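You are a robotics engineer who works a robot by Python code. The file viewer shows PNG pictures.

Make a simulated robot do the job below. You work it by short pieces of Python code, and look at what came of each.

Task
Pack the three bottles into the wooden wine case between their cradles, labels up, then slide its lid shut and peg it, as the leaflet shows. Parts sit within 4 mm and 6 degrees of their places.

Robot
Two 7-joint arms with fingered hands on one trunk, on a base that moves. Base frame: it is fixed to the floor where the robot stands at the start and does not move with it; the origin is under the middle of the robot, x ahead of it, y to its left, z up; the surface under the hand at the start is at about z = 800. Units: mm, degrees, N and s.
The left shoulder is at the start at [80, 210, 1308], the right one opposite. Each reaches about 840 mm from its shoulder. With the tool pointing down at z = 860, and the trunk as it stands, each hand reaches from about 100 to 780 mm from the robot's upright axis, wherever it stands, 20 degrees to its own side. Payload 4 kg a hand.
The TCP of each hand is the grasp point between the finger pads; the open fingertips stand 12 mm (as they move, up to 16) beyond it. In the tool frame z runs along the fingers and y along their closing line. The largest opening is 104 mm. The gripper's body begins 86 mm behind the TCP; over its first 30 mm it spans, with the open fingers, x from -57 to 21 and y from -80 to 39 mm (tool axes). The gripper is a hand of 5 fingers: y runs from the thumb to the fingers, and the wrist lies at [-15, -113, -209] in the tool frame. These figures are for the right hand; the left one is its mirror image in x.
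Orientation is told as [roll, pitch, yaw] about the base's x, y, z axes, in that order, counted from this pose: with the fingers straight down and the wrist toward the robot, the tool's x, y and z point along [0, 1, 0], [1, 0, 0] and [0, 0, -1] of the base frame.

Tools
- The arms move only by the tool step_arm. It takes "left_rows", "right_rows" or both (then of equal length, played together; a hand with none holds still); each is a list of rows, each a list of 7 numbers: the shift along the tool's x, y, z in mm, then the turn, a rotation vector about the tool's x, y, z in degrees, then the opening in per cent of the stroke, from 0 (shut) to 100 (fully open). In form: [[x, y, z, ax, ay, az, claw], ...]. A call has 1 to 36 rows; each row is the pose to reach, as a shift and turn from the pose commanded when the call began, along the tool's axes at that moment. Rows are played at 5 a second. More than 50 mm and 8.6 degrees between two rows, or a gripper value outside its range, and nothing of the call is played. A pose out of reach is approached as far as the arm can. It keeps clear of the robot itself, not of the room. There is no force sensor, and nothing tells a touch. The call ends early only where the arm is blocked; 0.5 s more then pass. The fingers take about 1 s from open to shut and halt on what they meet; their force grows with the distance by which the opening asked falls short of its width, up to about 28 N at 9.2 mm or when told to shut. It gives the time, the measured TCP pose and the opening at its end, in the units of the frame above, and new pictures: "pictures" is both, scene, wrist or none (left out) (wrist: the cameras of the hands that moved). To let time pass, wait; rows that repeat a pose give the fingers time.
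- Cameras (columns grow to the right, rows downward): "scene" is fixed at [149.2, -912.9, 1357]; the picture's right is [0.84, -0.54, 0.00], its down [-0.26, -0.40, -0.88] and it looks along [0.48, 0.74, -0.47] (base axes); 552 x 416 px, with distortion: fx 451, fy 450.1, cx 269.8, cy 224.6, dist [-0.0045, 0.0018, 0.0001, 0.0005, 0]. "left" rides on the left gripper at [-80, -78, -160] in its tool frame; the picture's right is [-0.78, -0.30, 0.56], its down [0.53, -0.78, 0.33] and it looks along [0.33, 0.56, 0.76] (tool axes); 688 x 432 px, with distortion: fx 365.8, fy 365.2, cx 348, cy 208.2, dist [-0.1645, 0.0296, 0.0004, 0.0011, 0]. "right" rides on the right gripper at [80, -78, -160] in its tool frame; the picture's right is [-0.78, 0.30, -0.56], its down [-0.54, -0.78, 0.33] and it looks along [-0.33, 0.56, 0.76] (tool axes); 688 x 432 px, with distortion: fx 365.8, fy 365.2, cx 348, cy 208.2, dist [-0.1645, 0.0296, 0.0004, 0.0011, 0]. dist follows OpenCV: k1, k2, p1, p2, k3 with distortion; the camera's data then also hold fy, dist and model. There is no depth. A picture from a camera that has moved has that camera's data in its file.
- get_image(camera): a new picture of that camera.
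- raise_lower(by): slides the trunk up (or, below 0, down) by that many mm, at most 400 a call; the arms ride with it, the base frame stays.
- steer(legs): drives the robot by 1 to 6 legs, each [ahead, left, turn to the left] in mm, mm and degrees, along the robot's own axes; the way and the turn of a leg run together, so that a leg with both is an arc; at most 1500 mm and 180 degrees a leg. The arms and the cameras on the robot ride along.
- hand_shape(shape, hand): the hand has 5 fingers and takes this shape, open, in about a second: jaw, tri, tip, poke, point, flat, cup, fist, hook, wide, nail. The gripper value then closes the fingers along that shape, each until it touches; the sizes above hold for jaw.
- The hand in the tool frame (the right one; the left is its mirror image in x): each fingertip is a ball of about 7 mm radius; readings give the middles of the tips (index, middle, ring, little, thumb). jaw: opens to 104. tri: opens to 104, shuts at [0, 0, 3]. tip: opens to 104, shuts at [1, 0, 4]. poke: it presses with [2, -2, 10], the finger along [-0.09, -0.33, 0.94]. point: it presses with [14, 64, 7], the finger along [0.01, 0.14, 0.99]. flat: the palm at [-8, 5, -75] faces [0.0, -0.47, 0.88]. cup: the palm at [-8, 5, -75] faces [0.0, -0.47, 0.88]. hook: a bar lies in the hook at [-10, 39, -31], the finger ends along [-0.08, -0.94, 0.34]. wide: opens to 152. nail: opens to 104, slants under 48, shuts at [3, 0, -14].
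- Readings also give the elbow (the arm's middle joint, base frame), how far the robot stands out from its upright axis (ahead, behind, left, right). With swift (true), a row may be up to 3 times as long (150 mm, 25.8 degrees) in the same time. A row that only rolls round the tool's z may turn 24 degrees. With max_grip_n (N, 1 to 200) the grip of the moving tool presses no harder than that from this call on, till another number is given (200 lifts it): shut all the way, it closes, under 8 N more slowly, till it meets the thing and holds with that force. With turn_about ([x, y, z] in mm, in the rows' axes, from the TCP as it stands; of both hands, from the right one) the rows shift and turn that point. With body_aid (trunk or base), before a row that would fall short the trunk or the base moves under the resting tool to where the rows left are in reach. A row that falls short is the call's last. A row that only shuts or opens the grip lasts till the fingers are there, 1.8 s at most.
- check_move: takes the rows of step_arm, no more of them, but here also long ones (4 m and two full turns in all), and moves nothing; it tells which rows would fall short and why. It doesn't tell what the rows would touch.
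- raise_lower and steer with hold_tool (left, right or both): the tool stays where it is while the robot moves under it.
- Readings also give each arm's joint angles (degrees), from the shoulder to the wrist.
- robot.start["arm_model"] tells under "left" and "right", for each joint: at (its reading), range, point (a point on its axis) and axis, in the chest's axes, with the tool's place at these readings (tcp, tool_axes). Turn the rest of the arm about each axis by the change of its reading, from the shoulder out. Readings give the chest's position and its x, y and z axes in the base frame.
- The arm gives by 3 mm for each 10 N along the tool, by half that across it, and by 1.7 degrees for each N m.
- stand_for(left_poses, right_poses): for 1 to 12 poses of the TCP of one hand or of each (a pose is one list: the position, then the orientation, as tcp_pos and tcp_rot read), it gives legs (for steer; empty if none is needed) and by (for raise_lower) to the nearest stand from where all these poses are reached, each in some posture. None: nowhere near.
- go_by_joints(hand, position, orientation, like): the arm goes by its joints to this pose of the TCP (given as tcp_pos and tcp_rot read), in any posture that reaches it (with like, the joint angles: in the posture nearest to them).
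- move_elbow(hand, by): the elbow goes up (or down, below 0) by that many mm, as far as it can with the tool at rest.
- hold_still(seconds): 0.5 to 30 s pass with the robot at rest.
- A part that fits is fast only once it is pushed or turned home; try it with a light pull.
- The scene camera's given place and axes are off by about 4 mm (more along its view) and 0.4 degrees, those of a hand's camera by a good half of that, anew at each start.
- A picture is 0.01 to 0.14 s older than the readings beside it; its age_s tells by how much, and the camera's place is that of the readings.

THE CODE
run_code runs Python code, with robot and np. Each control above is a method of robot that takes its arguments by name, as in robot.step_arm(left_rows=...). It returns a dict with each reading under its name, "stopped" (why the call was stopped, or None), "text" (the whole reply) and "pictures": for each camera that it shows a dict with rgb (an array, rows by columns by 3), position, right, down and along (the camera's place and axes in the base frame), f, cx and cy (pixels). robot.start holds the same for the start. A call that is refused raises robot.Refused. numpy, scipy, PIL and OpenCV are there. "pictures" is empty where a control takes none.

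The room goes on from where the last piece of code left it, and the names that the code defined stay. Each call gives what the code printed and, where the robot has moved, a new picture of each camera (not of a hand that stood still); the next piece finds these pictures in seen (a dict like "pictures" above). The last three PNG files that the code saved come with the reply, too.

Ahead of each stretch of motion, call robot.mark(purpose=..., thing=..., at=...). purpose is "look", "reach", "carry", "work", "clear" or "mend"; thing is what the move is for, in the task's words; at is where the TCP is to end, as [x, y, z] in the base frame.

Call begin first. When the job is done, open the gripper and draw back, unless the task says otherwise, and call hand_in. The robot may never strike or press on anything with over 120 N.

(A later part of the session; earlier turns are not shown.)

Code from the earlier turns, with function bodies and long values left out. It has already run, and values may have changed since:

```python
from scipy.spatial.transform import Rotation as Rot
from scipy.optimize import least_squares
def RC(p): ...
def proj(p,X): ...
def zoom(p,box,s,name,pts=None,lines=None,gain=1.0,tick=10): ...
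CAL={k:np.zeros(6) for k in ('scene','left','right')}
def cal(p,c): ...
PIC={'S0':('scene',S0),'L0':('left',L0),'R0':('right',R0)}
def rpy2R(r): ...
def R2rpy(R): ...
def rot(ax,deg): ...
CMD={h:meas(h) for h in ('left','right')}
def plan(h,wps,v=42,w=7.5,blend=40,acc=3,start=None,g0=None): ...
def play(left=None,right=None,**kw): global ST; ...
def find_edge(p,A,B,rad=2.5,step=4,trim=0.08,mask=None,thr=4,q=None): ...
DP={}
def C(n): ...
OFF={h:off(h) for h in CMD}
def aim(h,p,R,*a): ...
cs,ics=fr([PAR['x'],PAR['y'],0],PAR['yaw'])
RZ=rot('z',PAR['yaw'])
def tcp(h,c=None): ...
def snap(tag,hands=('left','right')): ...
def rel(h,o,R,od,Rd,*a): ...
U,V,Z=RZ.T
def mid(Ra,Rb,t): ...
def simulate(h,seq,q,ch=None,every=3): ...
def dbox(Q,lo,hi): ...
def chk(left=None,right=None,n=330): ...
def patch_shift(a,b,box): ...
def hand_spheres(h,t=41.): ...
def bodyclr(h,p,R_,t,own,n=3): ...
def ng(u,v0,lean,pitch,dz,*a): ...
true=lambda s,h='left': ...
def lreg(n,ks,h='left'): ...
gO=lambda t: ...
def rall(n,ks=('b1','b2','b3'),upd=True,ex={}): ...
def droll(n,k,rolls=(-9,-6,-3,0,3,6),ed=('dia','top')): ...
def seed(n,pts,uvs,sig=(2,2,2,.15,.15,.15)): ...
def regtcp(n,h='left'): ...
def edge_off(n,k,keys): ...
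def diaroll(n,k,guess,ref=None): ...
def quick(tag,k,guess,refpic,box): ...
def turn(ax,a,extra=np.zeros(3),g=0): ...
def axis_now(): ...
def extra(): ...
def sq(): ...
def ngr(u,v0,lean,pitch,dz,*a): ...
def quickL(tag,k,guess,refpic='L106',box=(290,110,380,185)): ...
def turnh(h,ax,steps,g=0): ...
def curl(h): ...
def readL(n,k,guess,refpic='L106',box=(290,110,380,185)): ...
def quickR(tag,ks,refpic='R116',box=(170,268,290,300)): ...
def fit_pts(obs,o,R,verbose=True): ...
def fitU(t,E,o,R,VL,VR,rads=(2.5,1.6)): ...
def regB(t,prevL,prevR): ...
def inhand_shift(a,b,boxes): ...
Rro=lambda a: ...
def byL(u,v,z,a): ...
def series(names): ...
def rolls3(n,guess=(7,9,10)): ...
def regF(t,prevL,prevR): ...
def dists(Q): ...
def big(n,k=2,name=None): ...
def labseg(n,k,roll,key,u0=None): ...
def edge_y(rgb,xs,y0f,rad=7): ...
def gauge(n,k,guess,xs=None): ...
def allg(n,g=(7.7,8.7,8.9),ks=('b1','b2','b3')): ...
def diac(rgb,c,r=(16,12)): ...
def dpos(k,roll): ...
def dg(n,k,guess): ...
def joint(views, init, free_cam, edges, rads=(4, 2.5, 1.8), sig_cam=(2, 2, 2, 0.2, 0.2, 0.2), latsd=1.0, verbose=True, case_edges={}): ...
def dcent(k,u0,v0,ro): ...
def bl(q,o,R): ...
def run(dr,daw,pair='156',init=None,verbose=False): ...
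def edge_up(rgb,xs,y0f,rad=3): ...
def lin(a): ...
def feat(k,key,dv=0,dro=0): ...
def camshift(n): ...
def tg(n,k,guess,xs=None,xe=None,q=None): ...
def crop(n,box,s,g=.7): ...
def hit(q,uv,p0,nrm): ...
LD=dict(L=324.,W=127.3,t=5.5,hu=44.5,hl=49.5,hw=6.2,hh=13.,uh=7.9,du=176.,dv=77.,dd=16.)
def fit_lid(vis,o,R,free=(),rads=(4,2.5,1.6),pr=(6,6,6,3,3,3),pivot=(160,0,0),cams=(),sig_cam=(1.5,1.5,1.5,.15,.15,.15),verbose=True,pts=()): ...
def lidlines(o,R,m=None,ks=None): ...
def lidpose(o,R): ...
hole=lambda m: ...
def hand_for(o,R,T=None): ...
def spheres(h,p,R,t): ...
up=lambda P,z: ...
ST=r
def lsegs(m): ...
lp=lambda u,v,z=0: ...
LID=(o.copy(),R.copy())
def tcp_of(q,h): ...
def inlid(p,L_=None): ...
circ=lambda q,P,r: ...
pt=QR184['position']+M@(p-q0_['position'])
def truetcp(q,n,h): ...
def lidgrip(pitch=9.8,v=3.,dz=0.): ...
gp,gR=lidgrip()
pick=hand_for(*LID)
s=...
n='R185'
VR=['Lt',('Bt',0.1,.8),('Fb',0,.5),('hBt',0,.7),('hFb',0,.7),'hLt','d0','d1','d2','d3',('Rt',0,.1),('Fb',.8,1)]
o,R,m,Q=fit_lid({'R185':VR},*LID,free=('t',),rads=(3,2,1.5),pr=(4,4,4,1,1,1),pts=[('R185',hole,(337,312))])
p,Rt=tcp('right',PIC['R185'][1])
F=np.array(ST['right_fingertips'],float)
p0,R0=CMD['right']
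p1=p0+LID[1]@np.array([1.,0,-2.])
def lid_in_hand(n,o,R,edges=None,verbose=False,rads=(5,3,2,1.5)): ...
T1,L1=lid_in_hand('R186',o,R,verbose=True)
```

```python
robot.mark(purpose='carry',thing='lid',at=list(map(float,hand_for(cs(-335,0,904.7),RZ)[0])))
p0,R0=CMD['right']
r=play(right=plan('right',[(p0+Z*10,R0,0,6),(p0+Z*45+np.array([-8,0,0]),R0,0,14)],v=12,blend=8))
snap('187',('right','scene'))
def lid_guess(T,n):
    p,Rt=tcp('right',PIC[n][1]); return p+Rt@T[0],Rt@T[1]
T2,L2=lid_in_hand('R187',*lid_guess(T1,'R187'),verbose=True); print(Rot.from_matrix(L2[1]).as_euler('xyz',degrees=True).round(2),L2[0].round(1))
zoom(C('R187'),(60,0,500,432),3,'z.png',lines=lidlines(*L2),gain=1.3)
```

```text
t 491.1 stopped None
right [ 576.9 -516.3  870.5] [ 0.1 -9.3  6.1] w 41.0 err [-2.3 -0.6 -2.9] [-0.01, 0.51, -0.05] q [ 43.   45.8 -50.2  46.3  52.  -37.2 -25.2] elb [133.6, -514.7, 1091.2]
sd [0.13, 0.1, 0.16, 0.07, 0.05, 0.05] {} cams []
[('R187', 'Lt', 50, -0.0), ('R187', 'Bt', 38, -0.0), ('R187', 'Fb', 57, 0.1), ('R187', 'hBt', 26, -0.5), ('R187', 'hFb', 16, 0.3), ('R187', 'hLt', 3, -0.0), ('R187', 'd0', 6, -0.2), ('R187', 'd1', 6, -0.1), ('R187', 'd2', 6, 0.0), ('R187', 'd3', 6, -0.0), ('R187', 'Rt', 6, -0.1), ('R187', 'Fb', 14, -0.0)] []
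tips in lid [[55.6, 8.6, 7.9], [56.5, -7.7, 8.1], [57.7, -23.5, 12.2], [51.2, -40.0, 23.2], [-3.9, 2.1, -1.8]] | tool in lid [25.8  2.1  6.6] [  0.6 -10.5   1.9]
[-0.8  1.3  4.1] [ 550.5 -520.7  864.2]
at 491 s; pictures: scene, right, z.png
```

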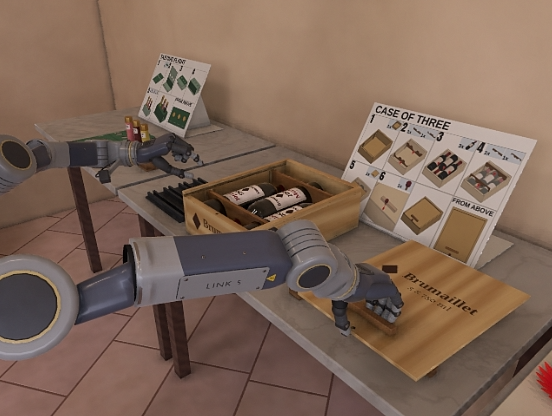

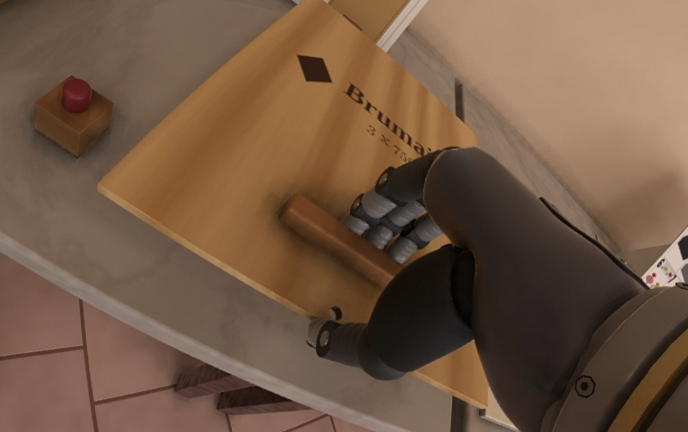

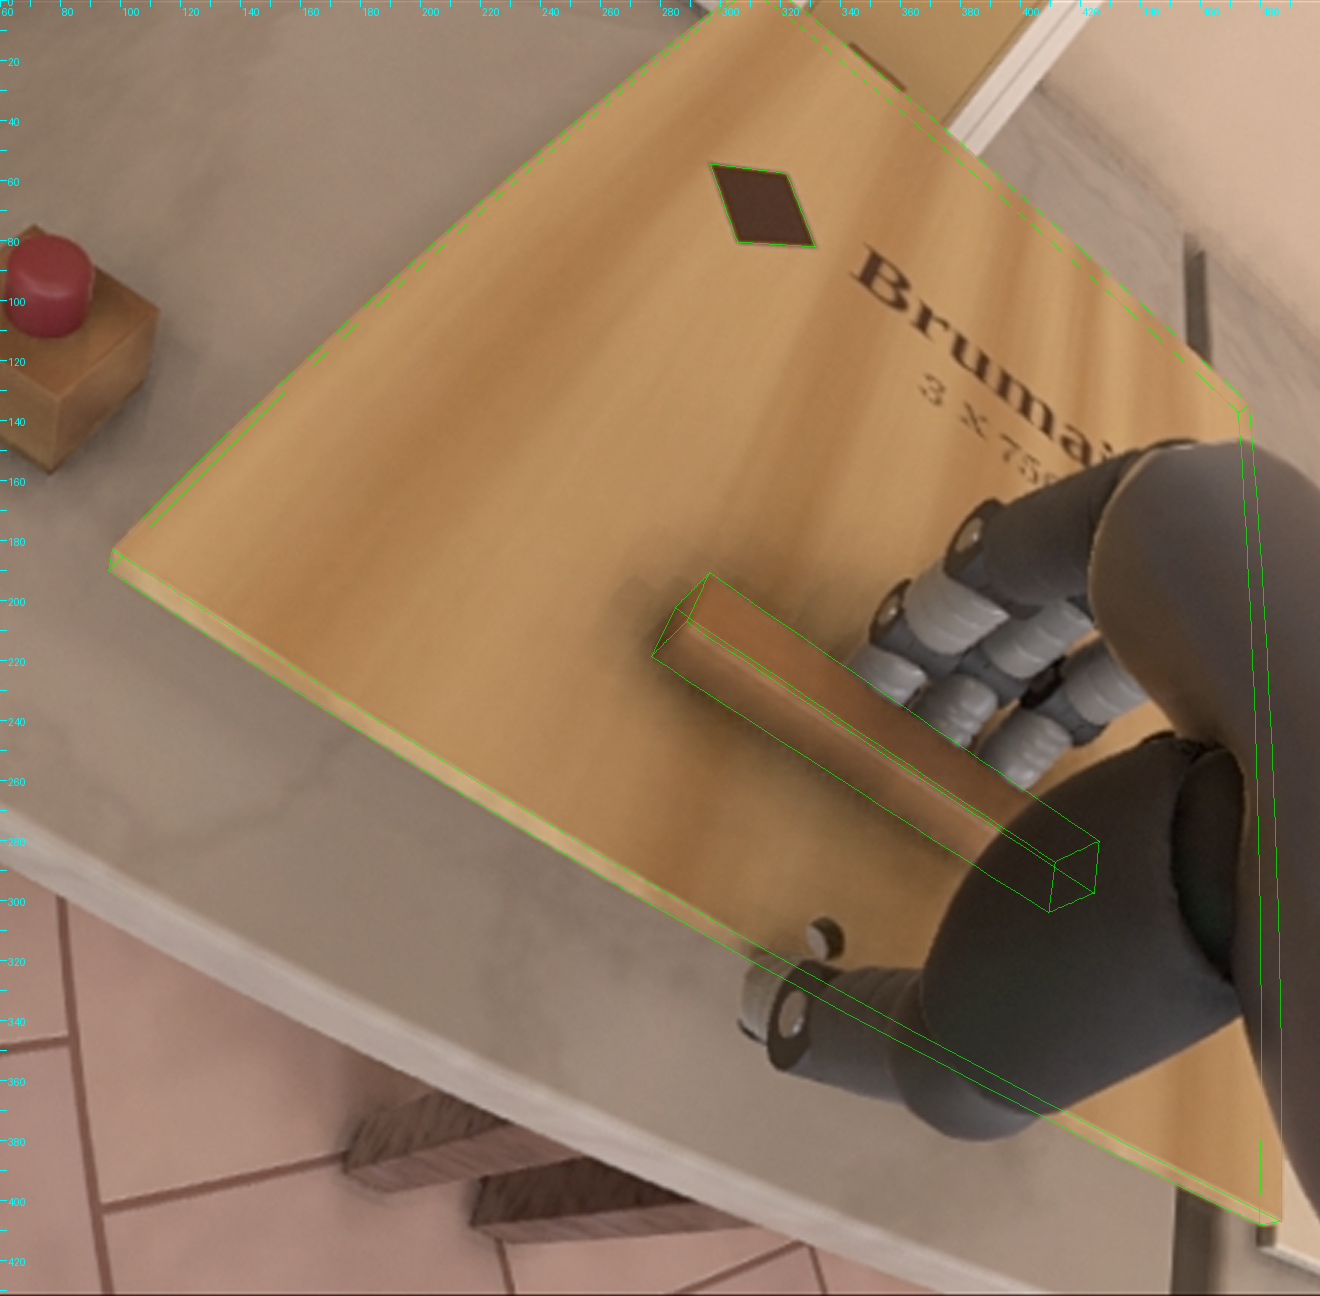

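```python
ZL=904.5  # lid top when centred in the groove (left camera's frame)
W=[(np.array([505,-480,940.]),rot(Z,6.5),0,30),(cs(-335,-130,942),RZ,0,38),(cs(-345,-15,925),RZ,0,30),(cs(-338,0,ZL),RZ,0,14)]
s=plan('right',[rel('right',*L2,*w) for w in W],v=36,blend=36)
# clearance of the lid itself
G_=np.array([(u,v,-5.8) for u in np.linspace(0,323.5,14) for v in np.linspace(-127.8,127.8,12)]); Tc=(CMD['right'][1].T@(L2[0]-CMD['right'][0]),CMD['right'][1].T@L2[1])
SL=spheres('left',*CMD['left'],23); out=[]
for p,R,g in s:
    Pw=(G_@Tc[1].T+Tc[0])@R.T+p; out.append((round(dbox(ics(Pw),(0,-133,800),(341,133,911.6)).min()),round((np.linalg.norm(Pw[:,None]-SL[None,:,:3],axis=2)-SL[:,3]).min()),round(np.linalg.norm(Pw-[591.6,-335.2,840],axis=1).min())))
print(out); q=simulate('right',s,np.array(ST['right_joint angles'],float),every=4); chk(right=s);
```

```text
[(155, 438, 56), (145, 424, 56), (131, 406, 67), (117, 388, 83), (99, 367, 94), (75, 342, 95), (52, 317, 95), (32, 292, 96), (24, 268, 96), (24, 243, 96), (24, 218, 96), (24, 193, 96), (24, 173, 98), (24, 155, 104), (25, 137, 106), (23, 116, 110), (22, 100, 121), (21, 81, 132), (18, 72, 136), (15, 68, 136), (14, 68, 136)]
0 [ 576. -513.  879.] [ 43.  46. -50.  48.  52. -38. -25.] 0.0 elb [ 133. -511. 1089.] wr [ 431. -544. 1065.]
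4 [ 514. -461.  949.] [ 55.  36. -53.  79.  38. -54. -12.] 0.0 elb [  76. -503. 1057.] wr [ 367. -501. 1132.]
8 [ 392. -376.  951.] [ 69.   2. -57. 110.  19. -66. -21.] 0.0 elb [ -22. -362. 1008.] wr [ 245. -417. 1134.]
12 [ 269. -292.  952.] [ 53. -41. -37. 130.   8. -57. -43.] 0.0 elb [-142. -197. 1094.] wr [ 122. -334. 1135.]
16 [ 218. -186.  939.] [ 45. -66. -44. 125. -11. -29. -39.] 0.0 elb [-214. -170. 1199.] wr [  71. -228. 1122.]
20 [ 216. -141.  914.] [ 45. -66. -48. 116. -27. -22. -23.] 0.0 elb [-214. -172. 1196.] wr [  70. -183. 1098.]
21 rows: every row is in reach right
at 491 s; pictures: scene
```

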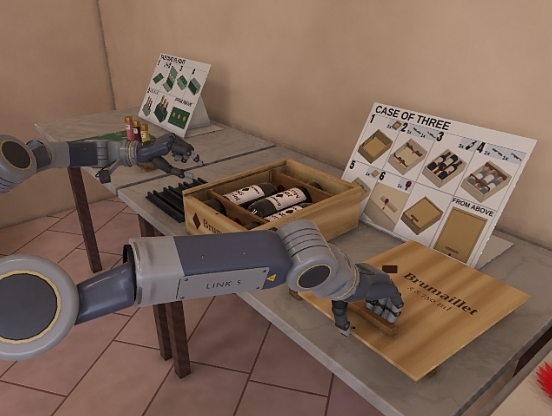

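```python
r=play(right=s)
snap('188',('left','right','scene')); big('L188'); big('R188')
T3,L3=lid_in_hand('R188',*lid_guess(T2,'R188'),edges=['Lt',('Fb',0,.5),('hBt',0,.7),('hFb',0,.7),'hLt','d0','d1','d2','d3',('Rt',0,.1),('Fb',.8,1)]); print(lidpose(*L3))
```

```text
t 497.3 stopped None
right [ 215.2 -141.8  911.8] [  0.6 -11.3   9.6] w 40.5 err [-1.1 -1.  -2.6] [-0.14, -0.22, 0.22] q [ 22.2 -44.9 -51.4 116.1 -48.1 -38.4  20.4] elb [-215.3, -290.4, 1101.9]
tips in lid [[56.4, 9.5, 9.2], [56.5, -8.2, 8.6], [55.4, -24.5, 12.8], [51.1, -40.3, 24.1], [-3.9, 1.7, -1.4]] | tool in lid [25.8  1.7  7. ] [  0.1 -10.6   1.8]
front-centre(case) [-336.6    0.1  904.6] roll 0.62 pitch -0.76 yaw 0.39
at 497 s; pictures: scene, right, L188.png, R188.png
```

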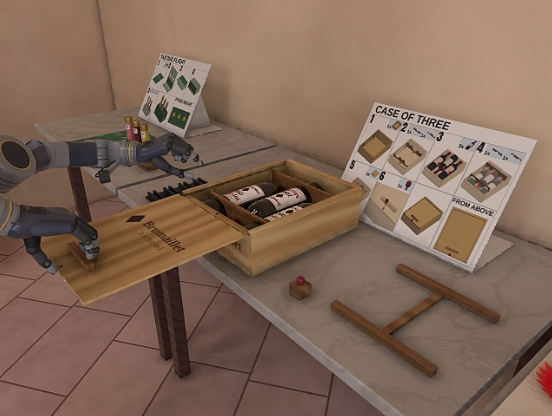

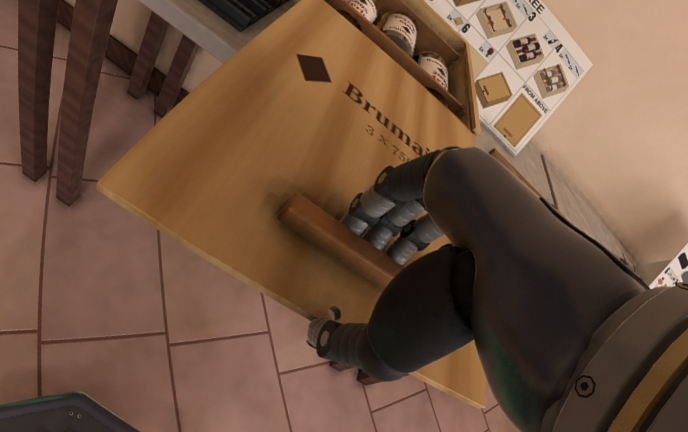

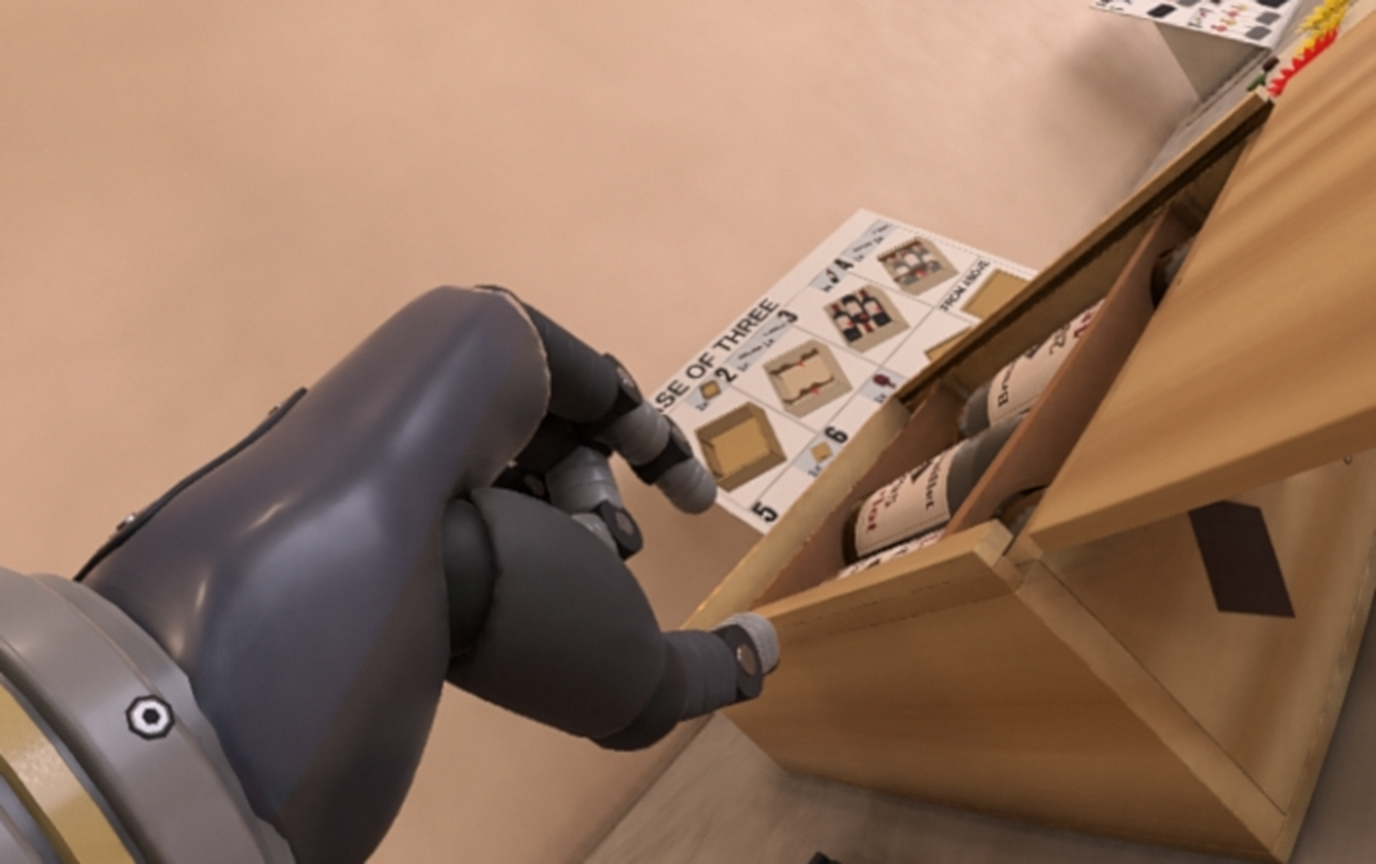

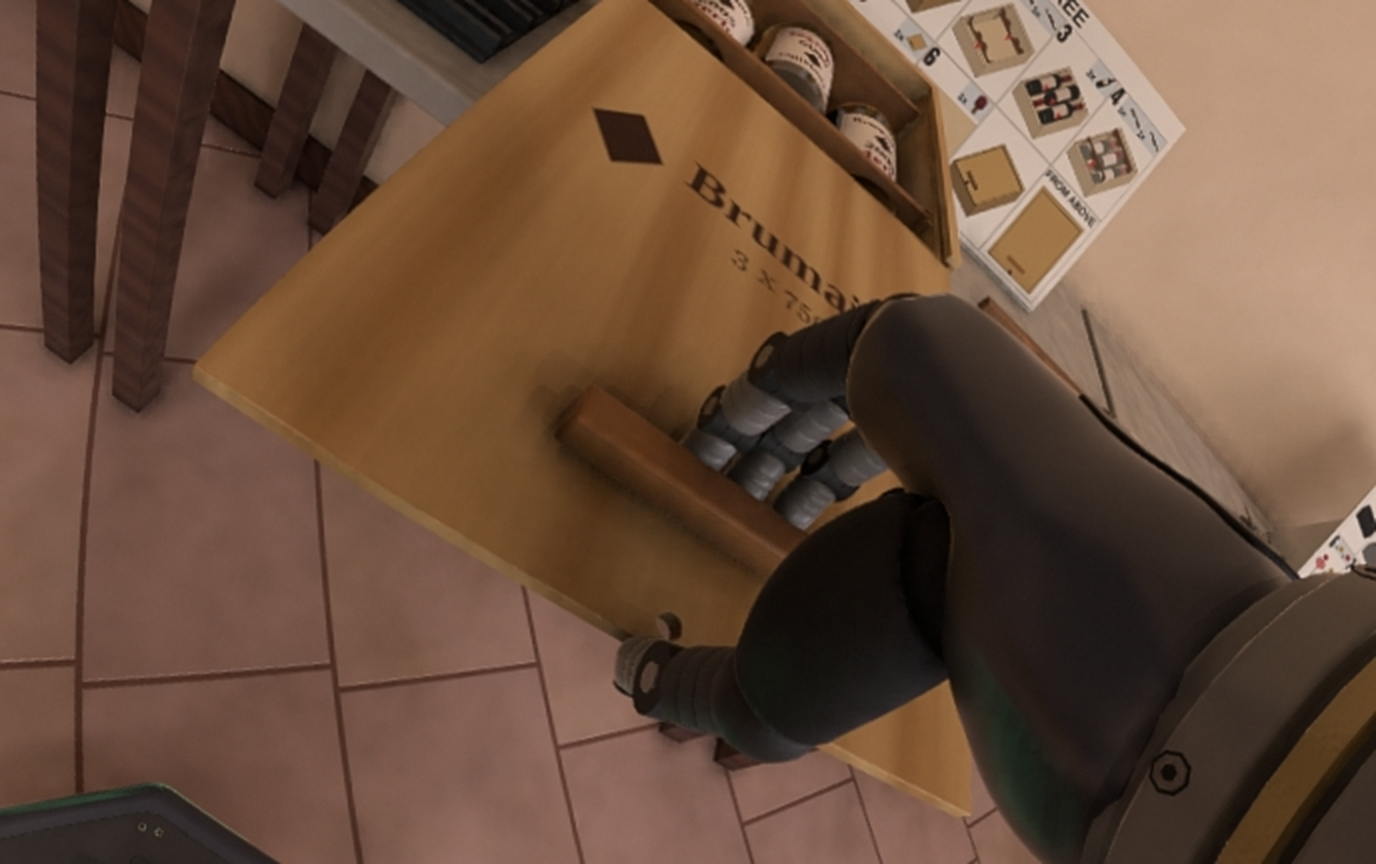

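```python
CM=dict(top=911.0,lip=905.2,fl=898.2,wi=123.0,gv=128.6,W=132.9,z0=803.8,L=340.7,uf=15.7)
def csegs(c=None):
    c=c or CM; E={}; t,lip,fl,wi,gv,W,z0,L=[c[k] for k in ('top','lip','fl','wi','gv','W','z0','L')]
    for s_,sg in (('L',1),('R',-1)):
        E['o'+s_]=((0,sg*W,t),(L,sg*W,t)); E['i'+s_]=((0,sg*wi,t),(325,sg*wi,t)); E['lip'+s_]=((0,sg*wi,lip),(325,sg*wi,lip)); E['gb'+s_]=((0,sg*gv,fl),(325,sg*gv,fl))
        E['vF'+s_]=((0,sg*W,z0),(0,sg*W,t)); E['vB'+s_]=((L,sg*W,z0),(L,sg*W,t)); E['b'+s_]=((0,sg*W,z0),(L,sg*W,z0)); E['vi'+s_]=((0,sg*wi,lip),(0,sg*wi,t)); E['lf'+s_]=((0,sg*wi,lip),(0,sg*gv,lip))
    E['bF']=((0,W,z0),(0,-W,z0)); E['fo']=((0,115,fl),(0,-115,fl)); E['fi']=((c['uf'],115,fl),(c['uf'],-115,fl)); E['oB']=((L,W,t),(L,-W,t))
    return {k:np.array([cs(*v[0]),cs(*v[1])]) for k,v in E.items()}
def grab(n,q,A,B,rad,tr=(0,1)):
    f=find_edge(PIC[n][1],A+tr[0]*(B-A),A+tr[1]*(B-A),rad=rad,q=q,trim=.2 if np.linalg.norm(B-A)<30 else .03,step=3 if np.linalg.norm(B-A)<30 else 4)
    return (tr[0]+(tr[1]-tr[0])*np.array([y[0] for y in f]),np.array([y[1] for y in f]),np.array([y[2] for y in f])) if f else None
def fit_all(cv,lv,o,R,sig,free=(),cfree=(),rads=(3,2,1.5),verbose=True,pv=(323.5,0,0),pts=(),cpts=()):
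    names=list(sig); o0,R0=np.array(o,float),R.copy(); pv=np.array(pv,float); nf=6+len(free)+len(cfree)
    x=np.r_[np.zeros(nf),np.concatenate([DP[n] for n in names])]; xc=np.r_[np.zeros(nf),np.concatenate([sig[n][1] for n in names])]
    pri=np.r_[[6,6,6,2,2,2],[2]*(nf-6),np.concatenate([sig[n][0] for n in names])]
    def unpack(x):
        R2=R0@Rot.from_rotvec(np.radians(x[3:6])).as_matrix(); m=dict(LD); m.update({k:LD[k]+v for k,v in zip(free,x[6:])}); c=dict(CM); c.update({k:CM[k]+v for k,v in zip(cfree,x[6+len(free):])})
        return o0+R0@(pv+x[:3])-R2@pv,R2,m,c,{n:cal(PIC[n][1],CAL[PIC[n][0]]+x[nf+6*i:nf+6*i+6]) for i,n in enumerate(names)}
    def world(o,R,m,c): return {'c':csegs(c),'l':{k:o+v@R.T for k,v in lsegs(m).items()}}
    for rad in rads:
        o,R,m,c,Q=unpack(x); E=world(o,R,m,c); ob=[]
        for w,vis in (('c',cv),('l',lv)):
            for n,ks in vis.items():
                for k in ks:
                    k,tr=(k,(0,1)) if isinstance(k,str) else (k[0],k[1:]); g=grab(n,Q[n],*E[w][k],rad,tr)
                    if g: ob.append((n,w,k)+g)
        def ers(x):
            o,R,m,c,Q=unpack(x); E=world(o,R,m,c)
            return [((proj(Q[n],E[w][k][0]+np.outer(t,E[w][k][1]-E[w][k][0]))-uv)*nr).sum(1) for n,w,k,t,uv,nr in ob],[proj(Q[n],(o+R@np.array(P,float))[None])[0]-uv for n,P,uv in pts]+[proj(Q[n],cs(*P)[None])[0]-uv for n,P,uv in cpts]
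        def res(x):
            a,b=ers(x); return np.concatenate([e/(.35*np.sqrt(max(1,len(e)/3))) for e in a]+[e/.5 for e in b]+[(x-xc)/pri])
        s=least_squares(res,x,loss='soft_l1',f_scale=1.5); x=s.x
    o,R,m,c,Q=unpack(x); sd=np.sqrt(np.diag(np.linalg.inv(s.jac.T@s.jac)))
    for i,n in enumerate(names): DP[n]=x[nf+6*i:nf+6*i+6].copy()
    if verbose:
        a,b=ers(x); print('sd',sd[:6].round(2).tolist(),{k:round(float(m[k]),2) for k in free},{k:round(float(c[k]),2) for k in cfree},{n:DP[n].round(2).tolist() for n in names}); print([(e[0][0]+':'+e[2],len(v),round(float(v.mean()),1)) for e,v in zip(ob,a)],[v.round(1).tolist() for v in b])
    return o,R,m,c
CVL=[('vFL',0.02,.85),('vFL',.88,1),'bL',('bF',0,.3),('oR',0.02,.9),('iR',0.02,.9),('lipR',0.03,.9),('iL',0.005,.5),('oL',0.005,.4),('vBL',.05,.45),'viL','lfL']
big_=((3,3,3,.5,.5,.5),np.zeros(6))
_,_,_,c=fit_all({'L184':CVL+['fo',('fi',.02,.98),('gbR',0.03,.9)]},{},*L3,{'L184':big_},cfree=('top','lip','fl','wi','W','z0'),rads=(2,1.5,1.2))
CM.update({k:float(v) for k,v in c.items()}); q=C('L184')
for nm,uv in (('lip top in',(495.6,261.5)),('lip top out',(484.3,277.6)),('lip bot in',(504.6,270)),('gr back top',(499.7,280.3)),('gr back bot',(510,291)),('floor out',(505.5,299)),('floor in',(516.7,281.7)),('far lip top in',(626.5,46.5)),('far lip bot in',(631.8,51.6)),('far gr back top',(633.5,49.7)),('far gr back bot',(638.8,55.3))):
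    print(nm,ics(hit(q,uv,cs(0,0,0),U)).round(1))
```

```text
sd [6.0, 6.0, 6.0, 2.0, 2.0, 2.0] {} {'top': 911.13, 'lip': 905.63, 'fl': 898.54, 'wi': 122.7, 'W': 132.55, 'z0': 801.7} {'L184': [-0.59, -2.29, 0.36, -0.01, 0.08, 0.02]}
[('L:vFL', 43, 0.0), ('L:vFL', 7, 0.0), ('L:bL', 48, 0.2), ('L:bF', 31, 0.1), ('L:oR', 44, 0.8), ('L:iR', 53, -0.3), ('L:lipR', 52, -0.1), ('L:iL', 25, -0.2), ('L:oL', 26, -0.1), ('L:vBL', 8, -0.1), ('L:viL', 4, 0.0), ('L:lfL', 4, 0.1), ('L:fo', 58, 0.1), ('L:fi', 56, -0.2), ('L:gbR', 51, -0.3)] []
lip top in [ -0.  122.8 911.2]
lip top out [ -0.  132.6 911.3]
lip bot in [  0.  122.6 905.8]
gr back top [ -0.  128.2 905.1]
gr back bot [ -0.  128.3 898.6]
floor out [  0.  132.7 898.4]
floor in [  0.  122.5 898.2]
far lip top in [   0.  -123.4  911.8]
far lip bot in [   0.  -123.5  905.8]
far gr back top [  -0.  -128.9  905.2]
far gr back bot [  -0.  -128.3  898.9]
at 497 s; pictures: none, as the robot has not moved
```

```python
CM['gv']=128.4; DL0=DP['L184'].copy()
def hover(tag,o,R,free=(),verbose=True,rads=(4,2.5,1.5),lt=(.72,.995),scene=False):
    nL,nR='L'+tag,'R'+tag; DP[nL]=DL0.copy(); DP.setdefault(nR,np.zeros(6))
    cv={nL:[('vFL',0.02,.85),('vFL',.88,1),'bL',('bF',0,.2),('iR',0.04,.9),('lipR',0.05,.9),('gbR',0.08,.9),('iL',0.005,.5),('oL',0.005,.4),('vBL',.05,.45),'viL'],nR:[('oR',0.01,.95),('iR',0.03,.9),('oB',.5,.98)]}
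    lv={nL:[('Lt',)+lt,('Lb',)+lt,('Bt',.02,.98),('Rt',.78,.97),'vBL'],nR:['Lt',('Bt',.12,.95),('Fb',0,.5),('Fb',.8,1),'d0','d1','d2','d3',('Rt',0,.1)]}
    sig={nL:((1.5,1.5,1.5,.2,.2,.2),DL0),nR:((1.5,1.5,1.5,.25,.25,.25),np.zeros(6))}
    o,R,m,c=fit_all(cv,lv,o,R,sig,free=free,rads=rads,verbose=verbose)
    bl_,br_=[ics(o+R@np.array([m['L'],sg*m['W'],-m['t']/2])) for sg in (1,-1)]; zc=(CM['lip']+CM['fl'])/2
    print(lidpose(o,R),'| back corners: left u %.1f v %.1f dz %.2f; right u %.1f v %.1f dz %.2f; centre v %.2f'%(bl_[0],bl_[1],bl_[2]-zc,br_[0],br_[1],br_[2]-zc,(bl_[1]+br_[1])/2))
    return o,R,m
# seed the lid's near corner from the left picture
zoom(PIC['L188'][1],(480,235,560,305),12,'z.png',gain=1.3,tick=5)
zoom(PIC['R188'][1],(400,30,510,160),8,'z2.png',gain=1.5,tick=5,lines=None)
DP['L188']=DL0.copy(); print(proj(C('L188'),np.array([L3[0]+L3[1]@np.array([323.5,127.8,z]) for z in (0,-5.8)])))
print(proj(C('R188'),np.array([cs(0,-132.6,911.1),cs(340.7,-132.6,911.1),L3[0]+L3[1]@np.array([323.5,-127.8,0])])))
```

```text
[[516.  266.2]
 [526.  276.6]]
[[479.9 132. ]
 [468.2  44.7]
 [474.6 135.2]]
at 497 s; pictures: z.png, z2.png
```

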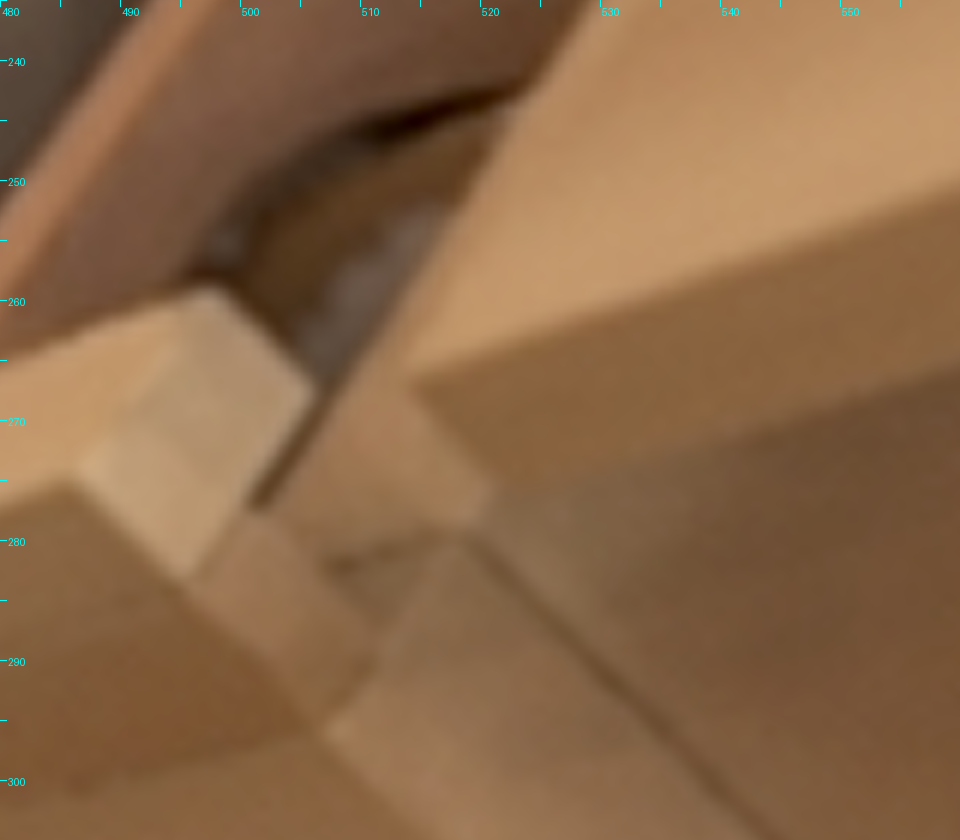

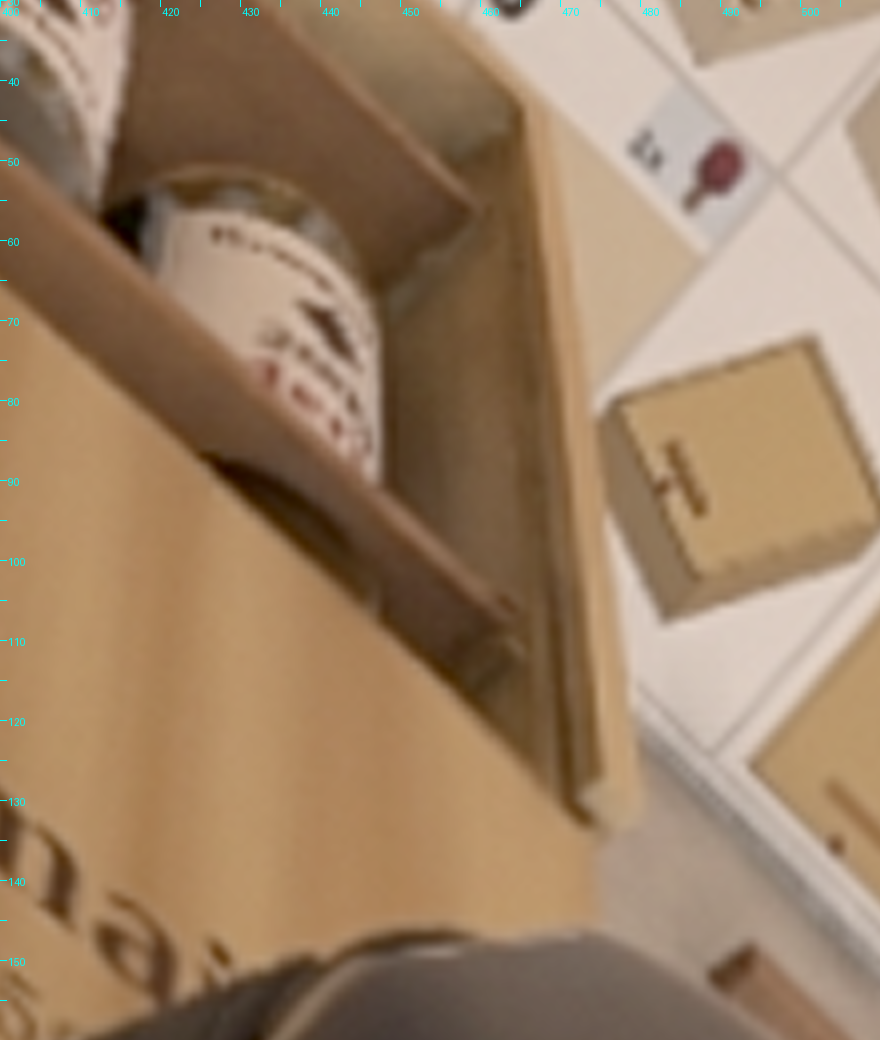

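```python
LD['t']=5.0; LD['W']=127.5
def reseedL(tag,ref='L184'):
    n='L'+tag; a=patch_shift(PIC[ref][1],PIC[n][1],(440,255,500,310)); b=patch_shift(PIC[ref][1],PIC[n][1],(420,110,490,180)); cc=patch_shift(PIC[ref][1],PIC[n][1],(590,35,628,80))
    keep=PIC[n]; d=dict(PIC[ref][1],rgb=keep[1]['rgb']); d.pop('_lin',None); PIC[n]=('left',d); DP[n]=DL0.copy(); q=C(n)
    P=np.array([cs(15,130,905),hit(q,(455,145),cs(430,0,0),U),cs(30,-123,908)]); uv=proj(q,P)+np.array([a,b,cc])
    DP[n]=least_squares(lambda x:np.r_[((proj(cal(d,CAL['left']+x),P)-uv)/.3).ravel(),(x-DL0)/np.array([1.5,1.5,1.5,.2,.2,.2])],DL0).x; return a,b,cc
def hover(tag,o,R,free=(),verbose=True,rads=(3,2,1.5),lt=(.72,.995),pts=(),cpts=(),bt=(.3,.9),vr=None,cr=None):
    nL,nR='L'+tag,'R'+tag; reseedL(tag); DP.setdefault(nR,np.zeros(6))
    cv={nL:[('vFL',0.02,.85),('vFL',.88,1),'bL',('bF',0,.2),('iR',0.04,.9),('lipR',0.05,.9),('iL',0.005,.5),('oL',0.005,.4),('vBL',.05,.45),'viL'],nR:cr or [('oR',0.01,.6),('iR',0.03,.9),('oB',.5,.93)]}
    lv={nL:[('Lt',)+lt,('Lb',)+lt,('Rt',.78,.97),'vBL']+([('Bt',)+bt] if bt else []),nR:vr or ['Lt',('Bt',.12,.95),('Fb',0,.5),('Fb',.8,1),'d0','d1','d2','d3',('Rt',0,.1),('Rt',.9,.99)]}
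    sig={nL:((1.,1.,1.,.15,.15,.15),DP[nL].copy()),nR:((1.5,1.5,1.5,.25,.25,.25),np.zeros(6))}
    o,R,m,c=fit_all(cv,lv,o,R,sig,free=free,rads=rads,verbose=verbose,pts=pts,cpts=cpts)
    bl_,br_=[ics(o+R@np.array([m['L'],sg*m['W'],-m['t']/2])) for sg in (1,-1)]; zc=(CM['lip']+CM['fl'])/2
    print(lidpose(o,R),'| back corners: left u %.1f v %.1f dz %.2f; right u %.1f v %.1f dz %.2f; centre v %.2f'%(bl_[0],bl_[1],bl_[2]-zc,br_[0],br_[1],br_[2]-zc,(bl_[1]+br_[1])/2))
    return o,R,m
def showL(tag,o,R,m=None,box=(470,30,688,330),s=4,name='z.png'):
    E=csegs(); zoom(C('L'+tag),box,s,name,lines=lidlines(o,R,m,('Lt','Lb','Bt','Rt','vBL'))+[np.linspace(*E[k],20) for k in ('vFL','oL','iL','viL','lfL','iR','lipR')],gain=1.2)
print(reseedL('188'))
seed('R188',[cs(0,-132.6,911.1),cs(340.7,-132.6,911.1)],[(480.3,130),(468.5,44.5)],sig=(1.5,1.5,1.5,.25,.25,.25))
pts=[('L188',(323.5,127.5,0),(514.3,266.7)),('L188',(323.5,127.5,-5),(521,275.8))]
o,R,m,c=fit_all({},{},*L3,{'L188':((.01,)*6,DP['L188'].copy()),'R188':((1.5,1.5,1.5,.25,.25,.25),DP['R188'].copy())},pts=pts+[('R188',P,proj(cal(PIC['R188'][1],CAL['right']),(L3[0]+L3[1]@np.array(P))[None])[0]) for P in ((0,127.5,0),(0,-127.5,0),(323.5,-127.5,0),(190,78,0))],cpts=[('R188',(0,-132.6,911.1),(480.3,130))],rads=(1,),verbose=False)
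o,R,m=hover('188',o,R,free=('t','W','L'))
showL('188',o,R,m); E=csegs(); zoom(C('R188'),(400,30,510,160),8,'z2.png',gain=1.5,lines=lidlines(o,R,m,('Bt','Rt'))+[np.linspace(*E[k],20) for k in ('oR','iR','oB','lipR','viR')])
```

```text
([1.6699999570846558, -2.0799999237060547], [0.47999998927116394, -0.5299999713897705], [0.3700000047683716, -0.44999998807907104])
R188 seed [-0.3  2.3 -0.3 -0.   0.1 -0. ]
sd [0.94, 0.54, 0.29, 0.07, 0.09, 0.12] {'t': 5.63, 'W': 127.67, 'L': 324.61} {} {'L188': [-1.21, -1.06, 0.45, 0.02, 0.09, 0.07], 'R188': [-0.07, 0.65, 0.73, 0.03, 0.04, 0.02]}
[('L:vFL', 44, -0.0), ('L:vFL', 7, 0.1), ('L:bL', 50, 0.2), ('L:bF', 21, 0.0), ('L:iR', 51, -0.1), ('L:lipR', 50, 0.1), ('L:iL', 22, -0.0), ('L:oL', 27, -0.1), ('L:vBL', 8, -0.1), ('L:viL', 4, -0.1), ('R:oR', 12, -0.0), ('R:iR', 18, 0.0), ('R:oB', 9, -0.0), ('L:Lt', 45, 0.0), ('L:Lb', 40, 0.0), ('L:Rt', 9, 0.0), ('L:vBL', 4, -0.0), ('L:Bt', 23, -0.0), ('R:Lt', 50, 0.0), ('R:Bt', 44, 0.1), ('R:Fb', 57, 0.1), ('R:Fb', 14, -0.1), ('R:d0', 8, -0.1), ('R:d1', 9, -0.0), ('R:d2', 8, -0.1), ('R:d3', 8, -0.0), ('R:Rt', 7, -0.0), ('R:Rt', 2, -0.1)] []
front-centre(case) [-336.8   -0.2  903.9] roll 0.57 pitch -0.67 yaw 0.36 | back corners: left u -13.0 v 129.5 dz 4.06; right u -11.4 v -125.8 dz 1.52; centre v 1.87
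at 497 s; pictures: z.png, z2.png
```

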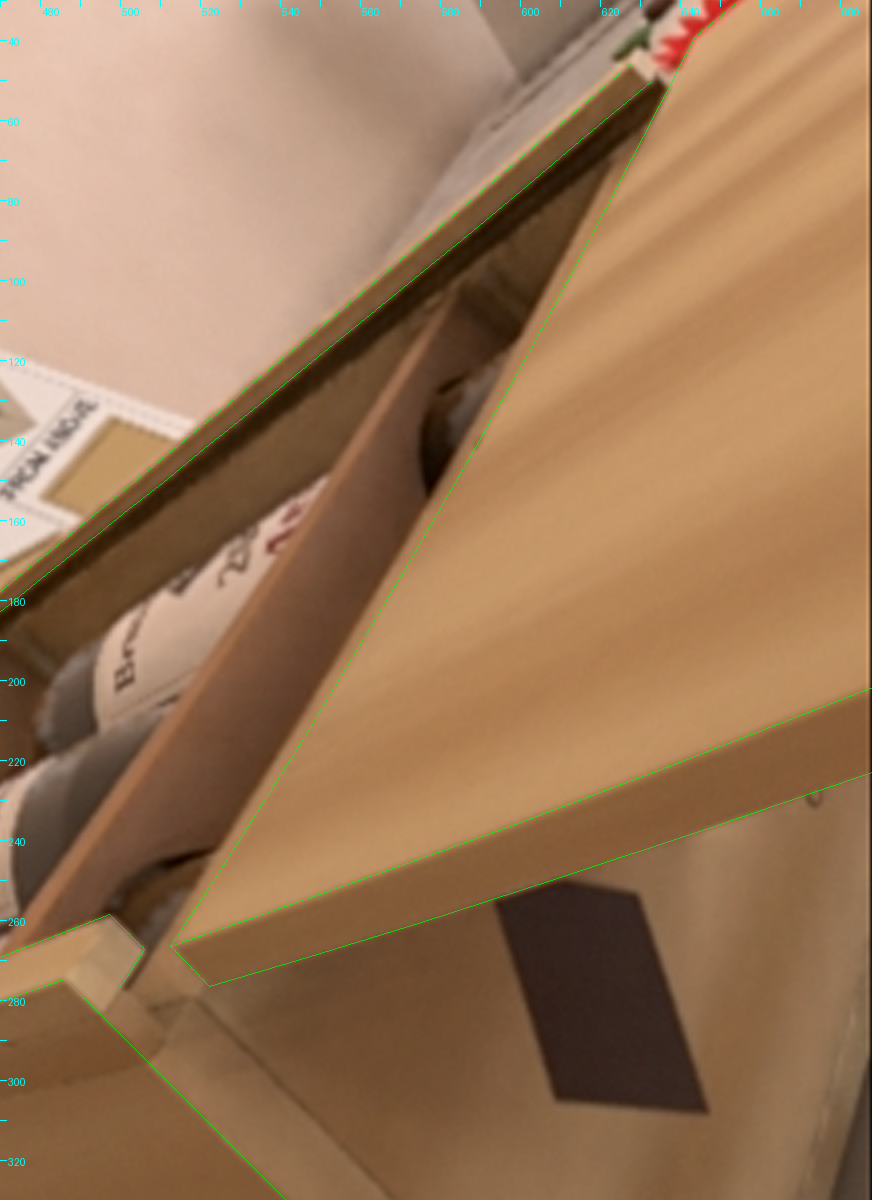

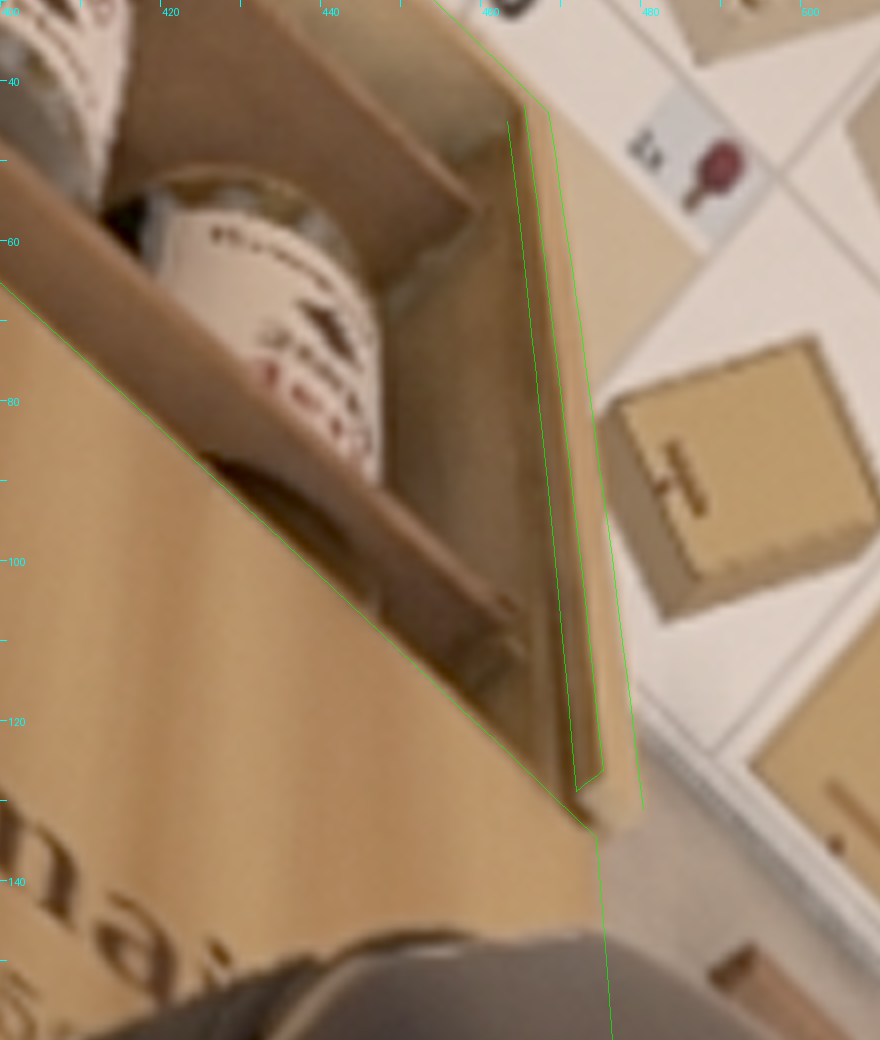

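```python
LD.update(t=5.6,W=127.65,L=324.5)
ZL=(CM['lip']+CM['fl'])/2+LD['t']/2
def lid_at(gap,v=0,dz=0,roll=0,pitch=0,yaw=0):
    Rd=RZ@Rot.from_euler('xyz',[roll,pitch,yaw],degrees=True).as_matrix(); return cs(-gap,v,ZL+dz)-Rd[:,0]*LD['L'],Rd
tgt=lid_at(4.5); w=rel('right',o,R,*tgt,0); p0,R0=CMD['right']
robot.mark(purpose='carry',thing='lid',at=list(map(float,w[0])))
s=[((p0+w[0])/2,mid(R0,w[1],.5),0),w]
r=play(right=s)
snap('189'); o,R,m=hover('189',*tgt,rads=(5,3,2,1.5),bt=None); showL('189',o,R,m)
zoom(PIC['L189'][1],(480,235,560,305),12,'z2.png',gain=1.3,tick=5)
```

```text
t 498.2 stopped None
right [ 223.1 -142.5  914.1] [  0.1 -10.4   9.2] w 40.5 err [-1.1 -2.8 -0.9] [-0.12, 0.01, 0.09] q [ 24.6 -43.2 -53.9 115.8 -47.4 -41.5  19.1] elb [-208.2, -280.5, 1095.5]
sd [1.17, 0.71, 0.38, 0.09, 0.09, 0.15] {} {} {'L189': [-1.11, -0.92, 0.55, 0.0, 0.1, 0.04], 'R189': [3.21, 2.71, -3.61, -0.32, 0.51, -0.2]}
[('L:vFL', 44, 0.1), ('L:vFL', 7, 0.0), ('L:bL', 49, 0.2), ('L:bF', 21, -0.0), ('L:iR', 51, -0.1), ('L:lipR', 50, 0.1), ('L:iL', 22, -0.1), ('L:oL', 27, -0.1), ('L:vBL', 8, -0.1), ('L:viL', 4, -0.1), ('R:oR', 13, -0.2), ('R:iR', 19, -0.0), ('R:oB', 8, -0.1), ('L:Lt', 48, 0.0), ('L:Lb', 46, 0.0), ('L:Rt', 10, -0.0), ('L:vBL', 2, 0.1), ('R:Lt', 51, 0.5), ('R:Bt', 44, -0.1), ('R:Fb', 50, -0.0), ('R:Fb', 14, 0.3), ('R:d0', 8, 0.1), ('R:d1', 8, -0.1), ('R:d2', 8, -0.8), ('R:d3', 8, -0.2), ('R:Rt', 2, 0.7), ('R:Rt', 3, -0.4)] []
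front-centre(case) [-329.5   -0.7  906. ] roll -1.12 pitch -0.01 yaw 0.15 | back corners: left u -5.4 v 127.7 dz -1.30; right u -4.7 v -127.5 dz 3.70; centre v 0.09
at 498 s; pictures: scene, right, z.png, z2.png
```

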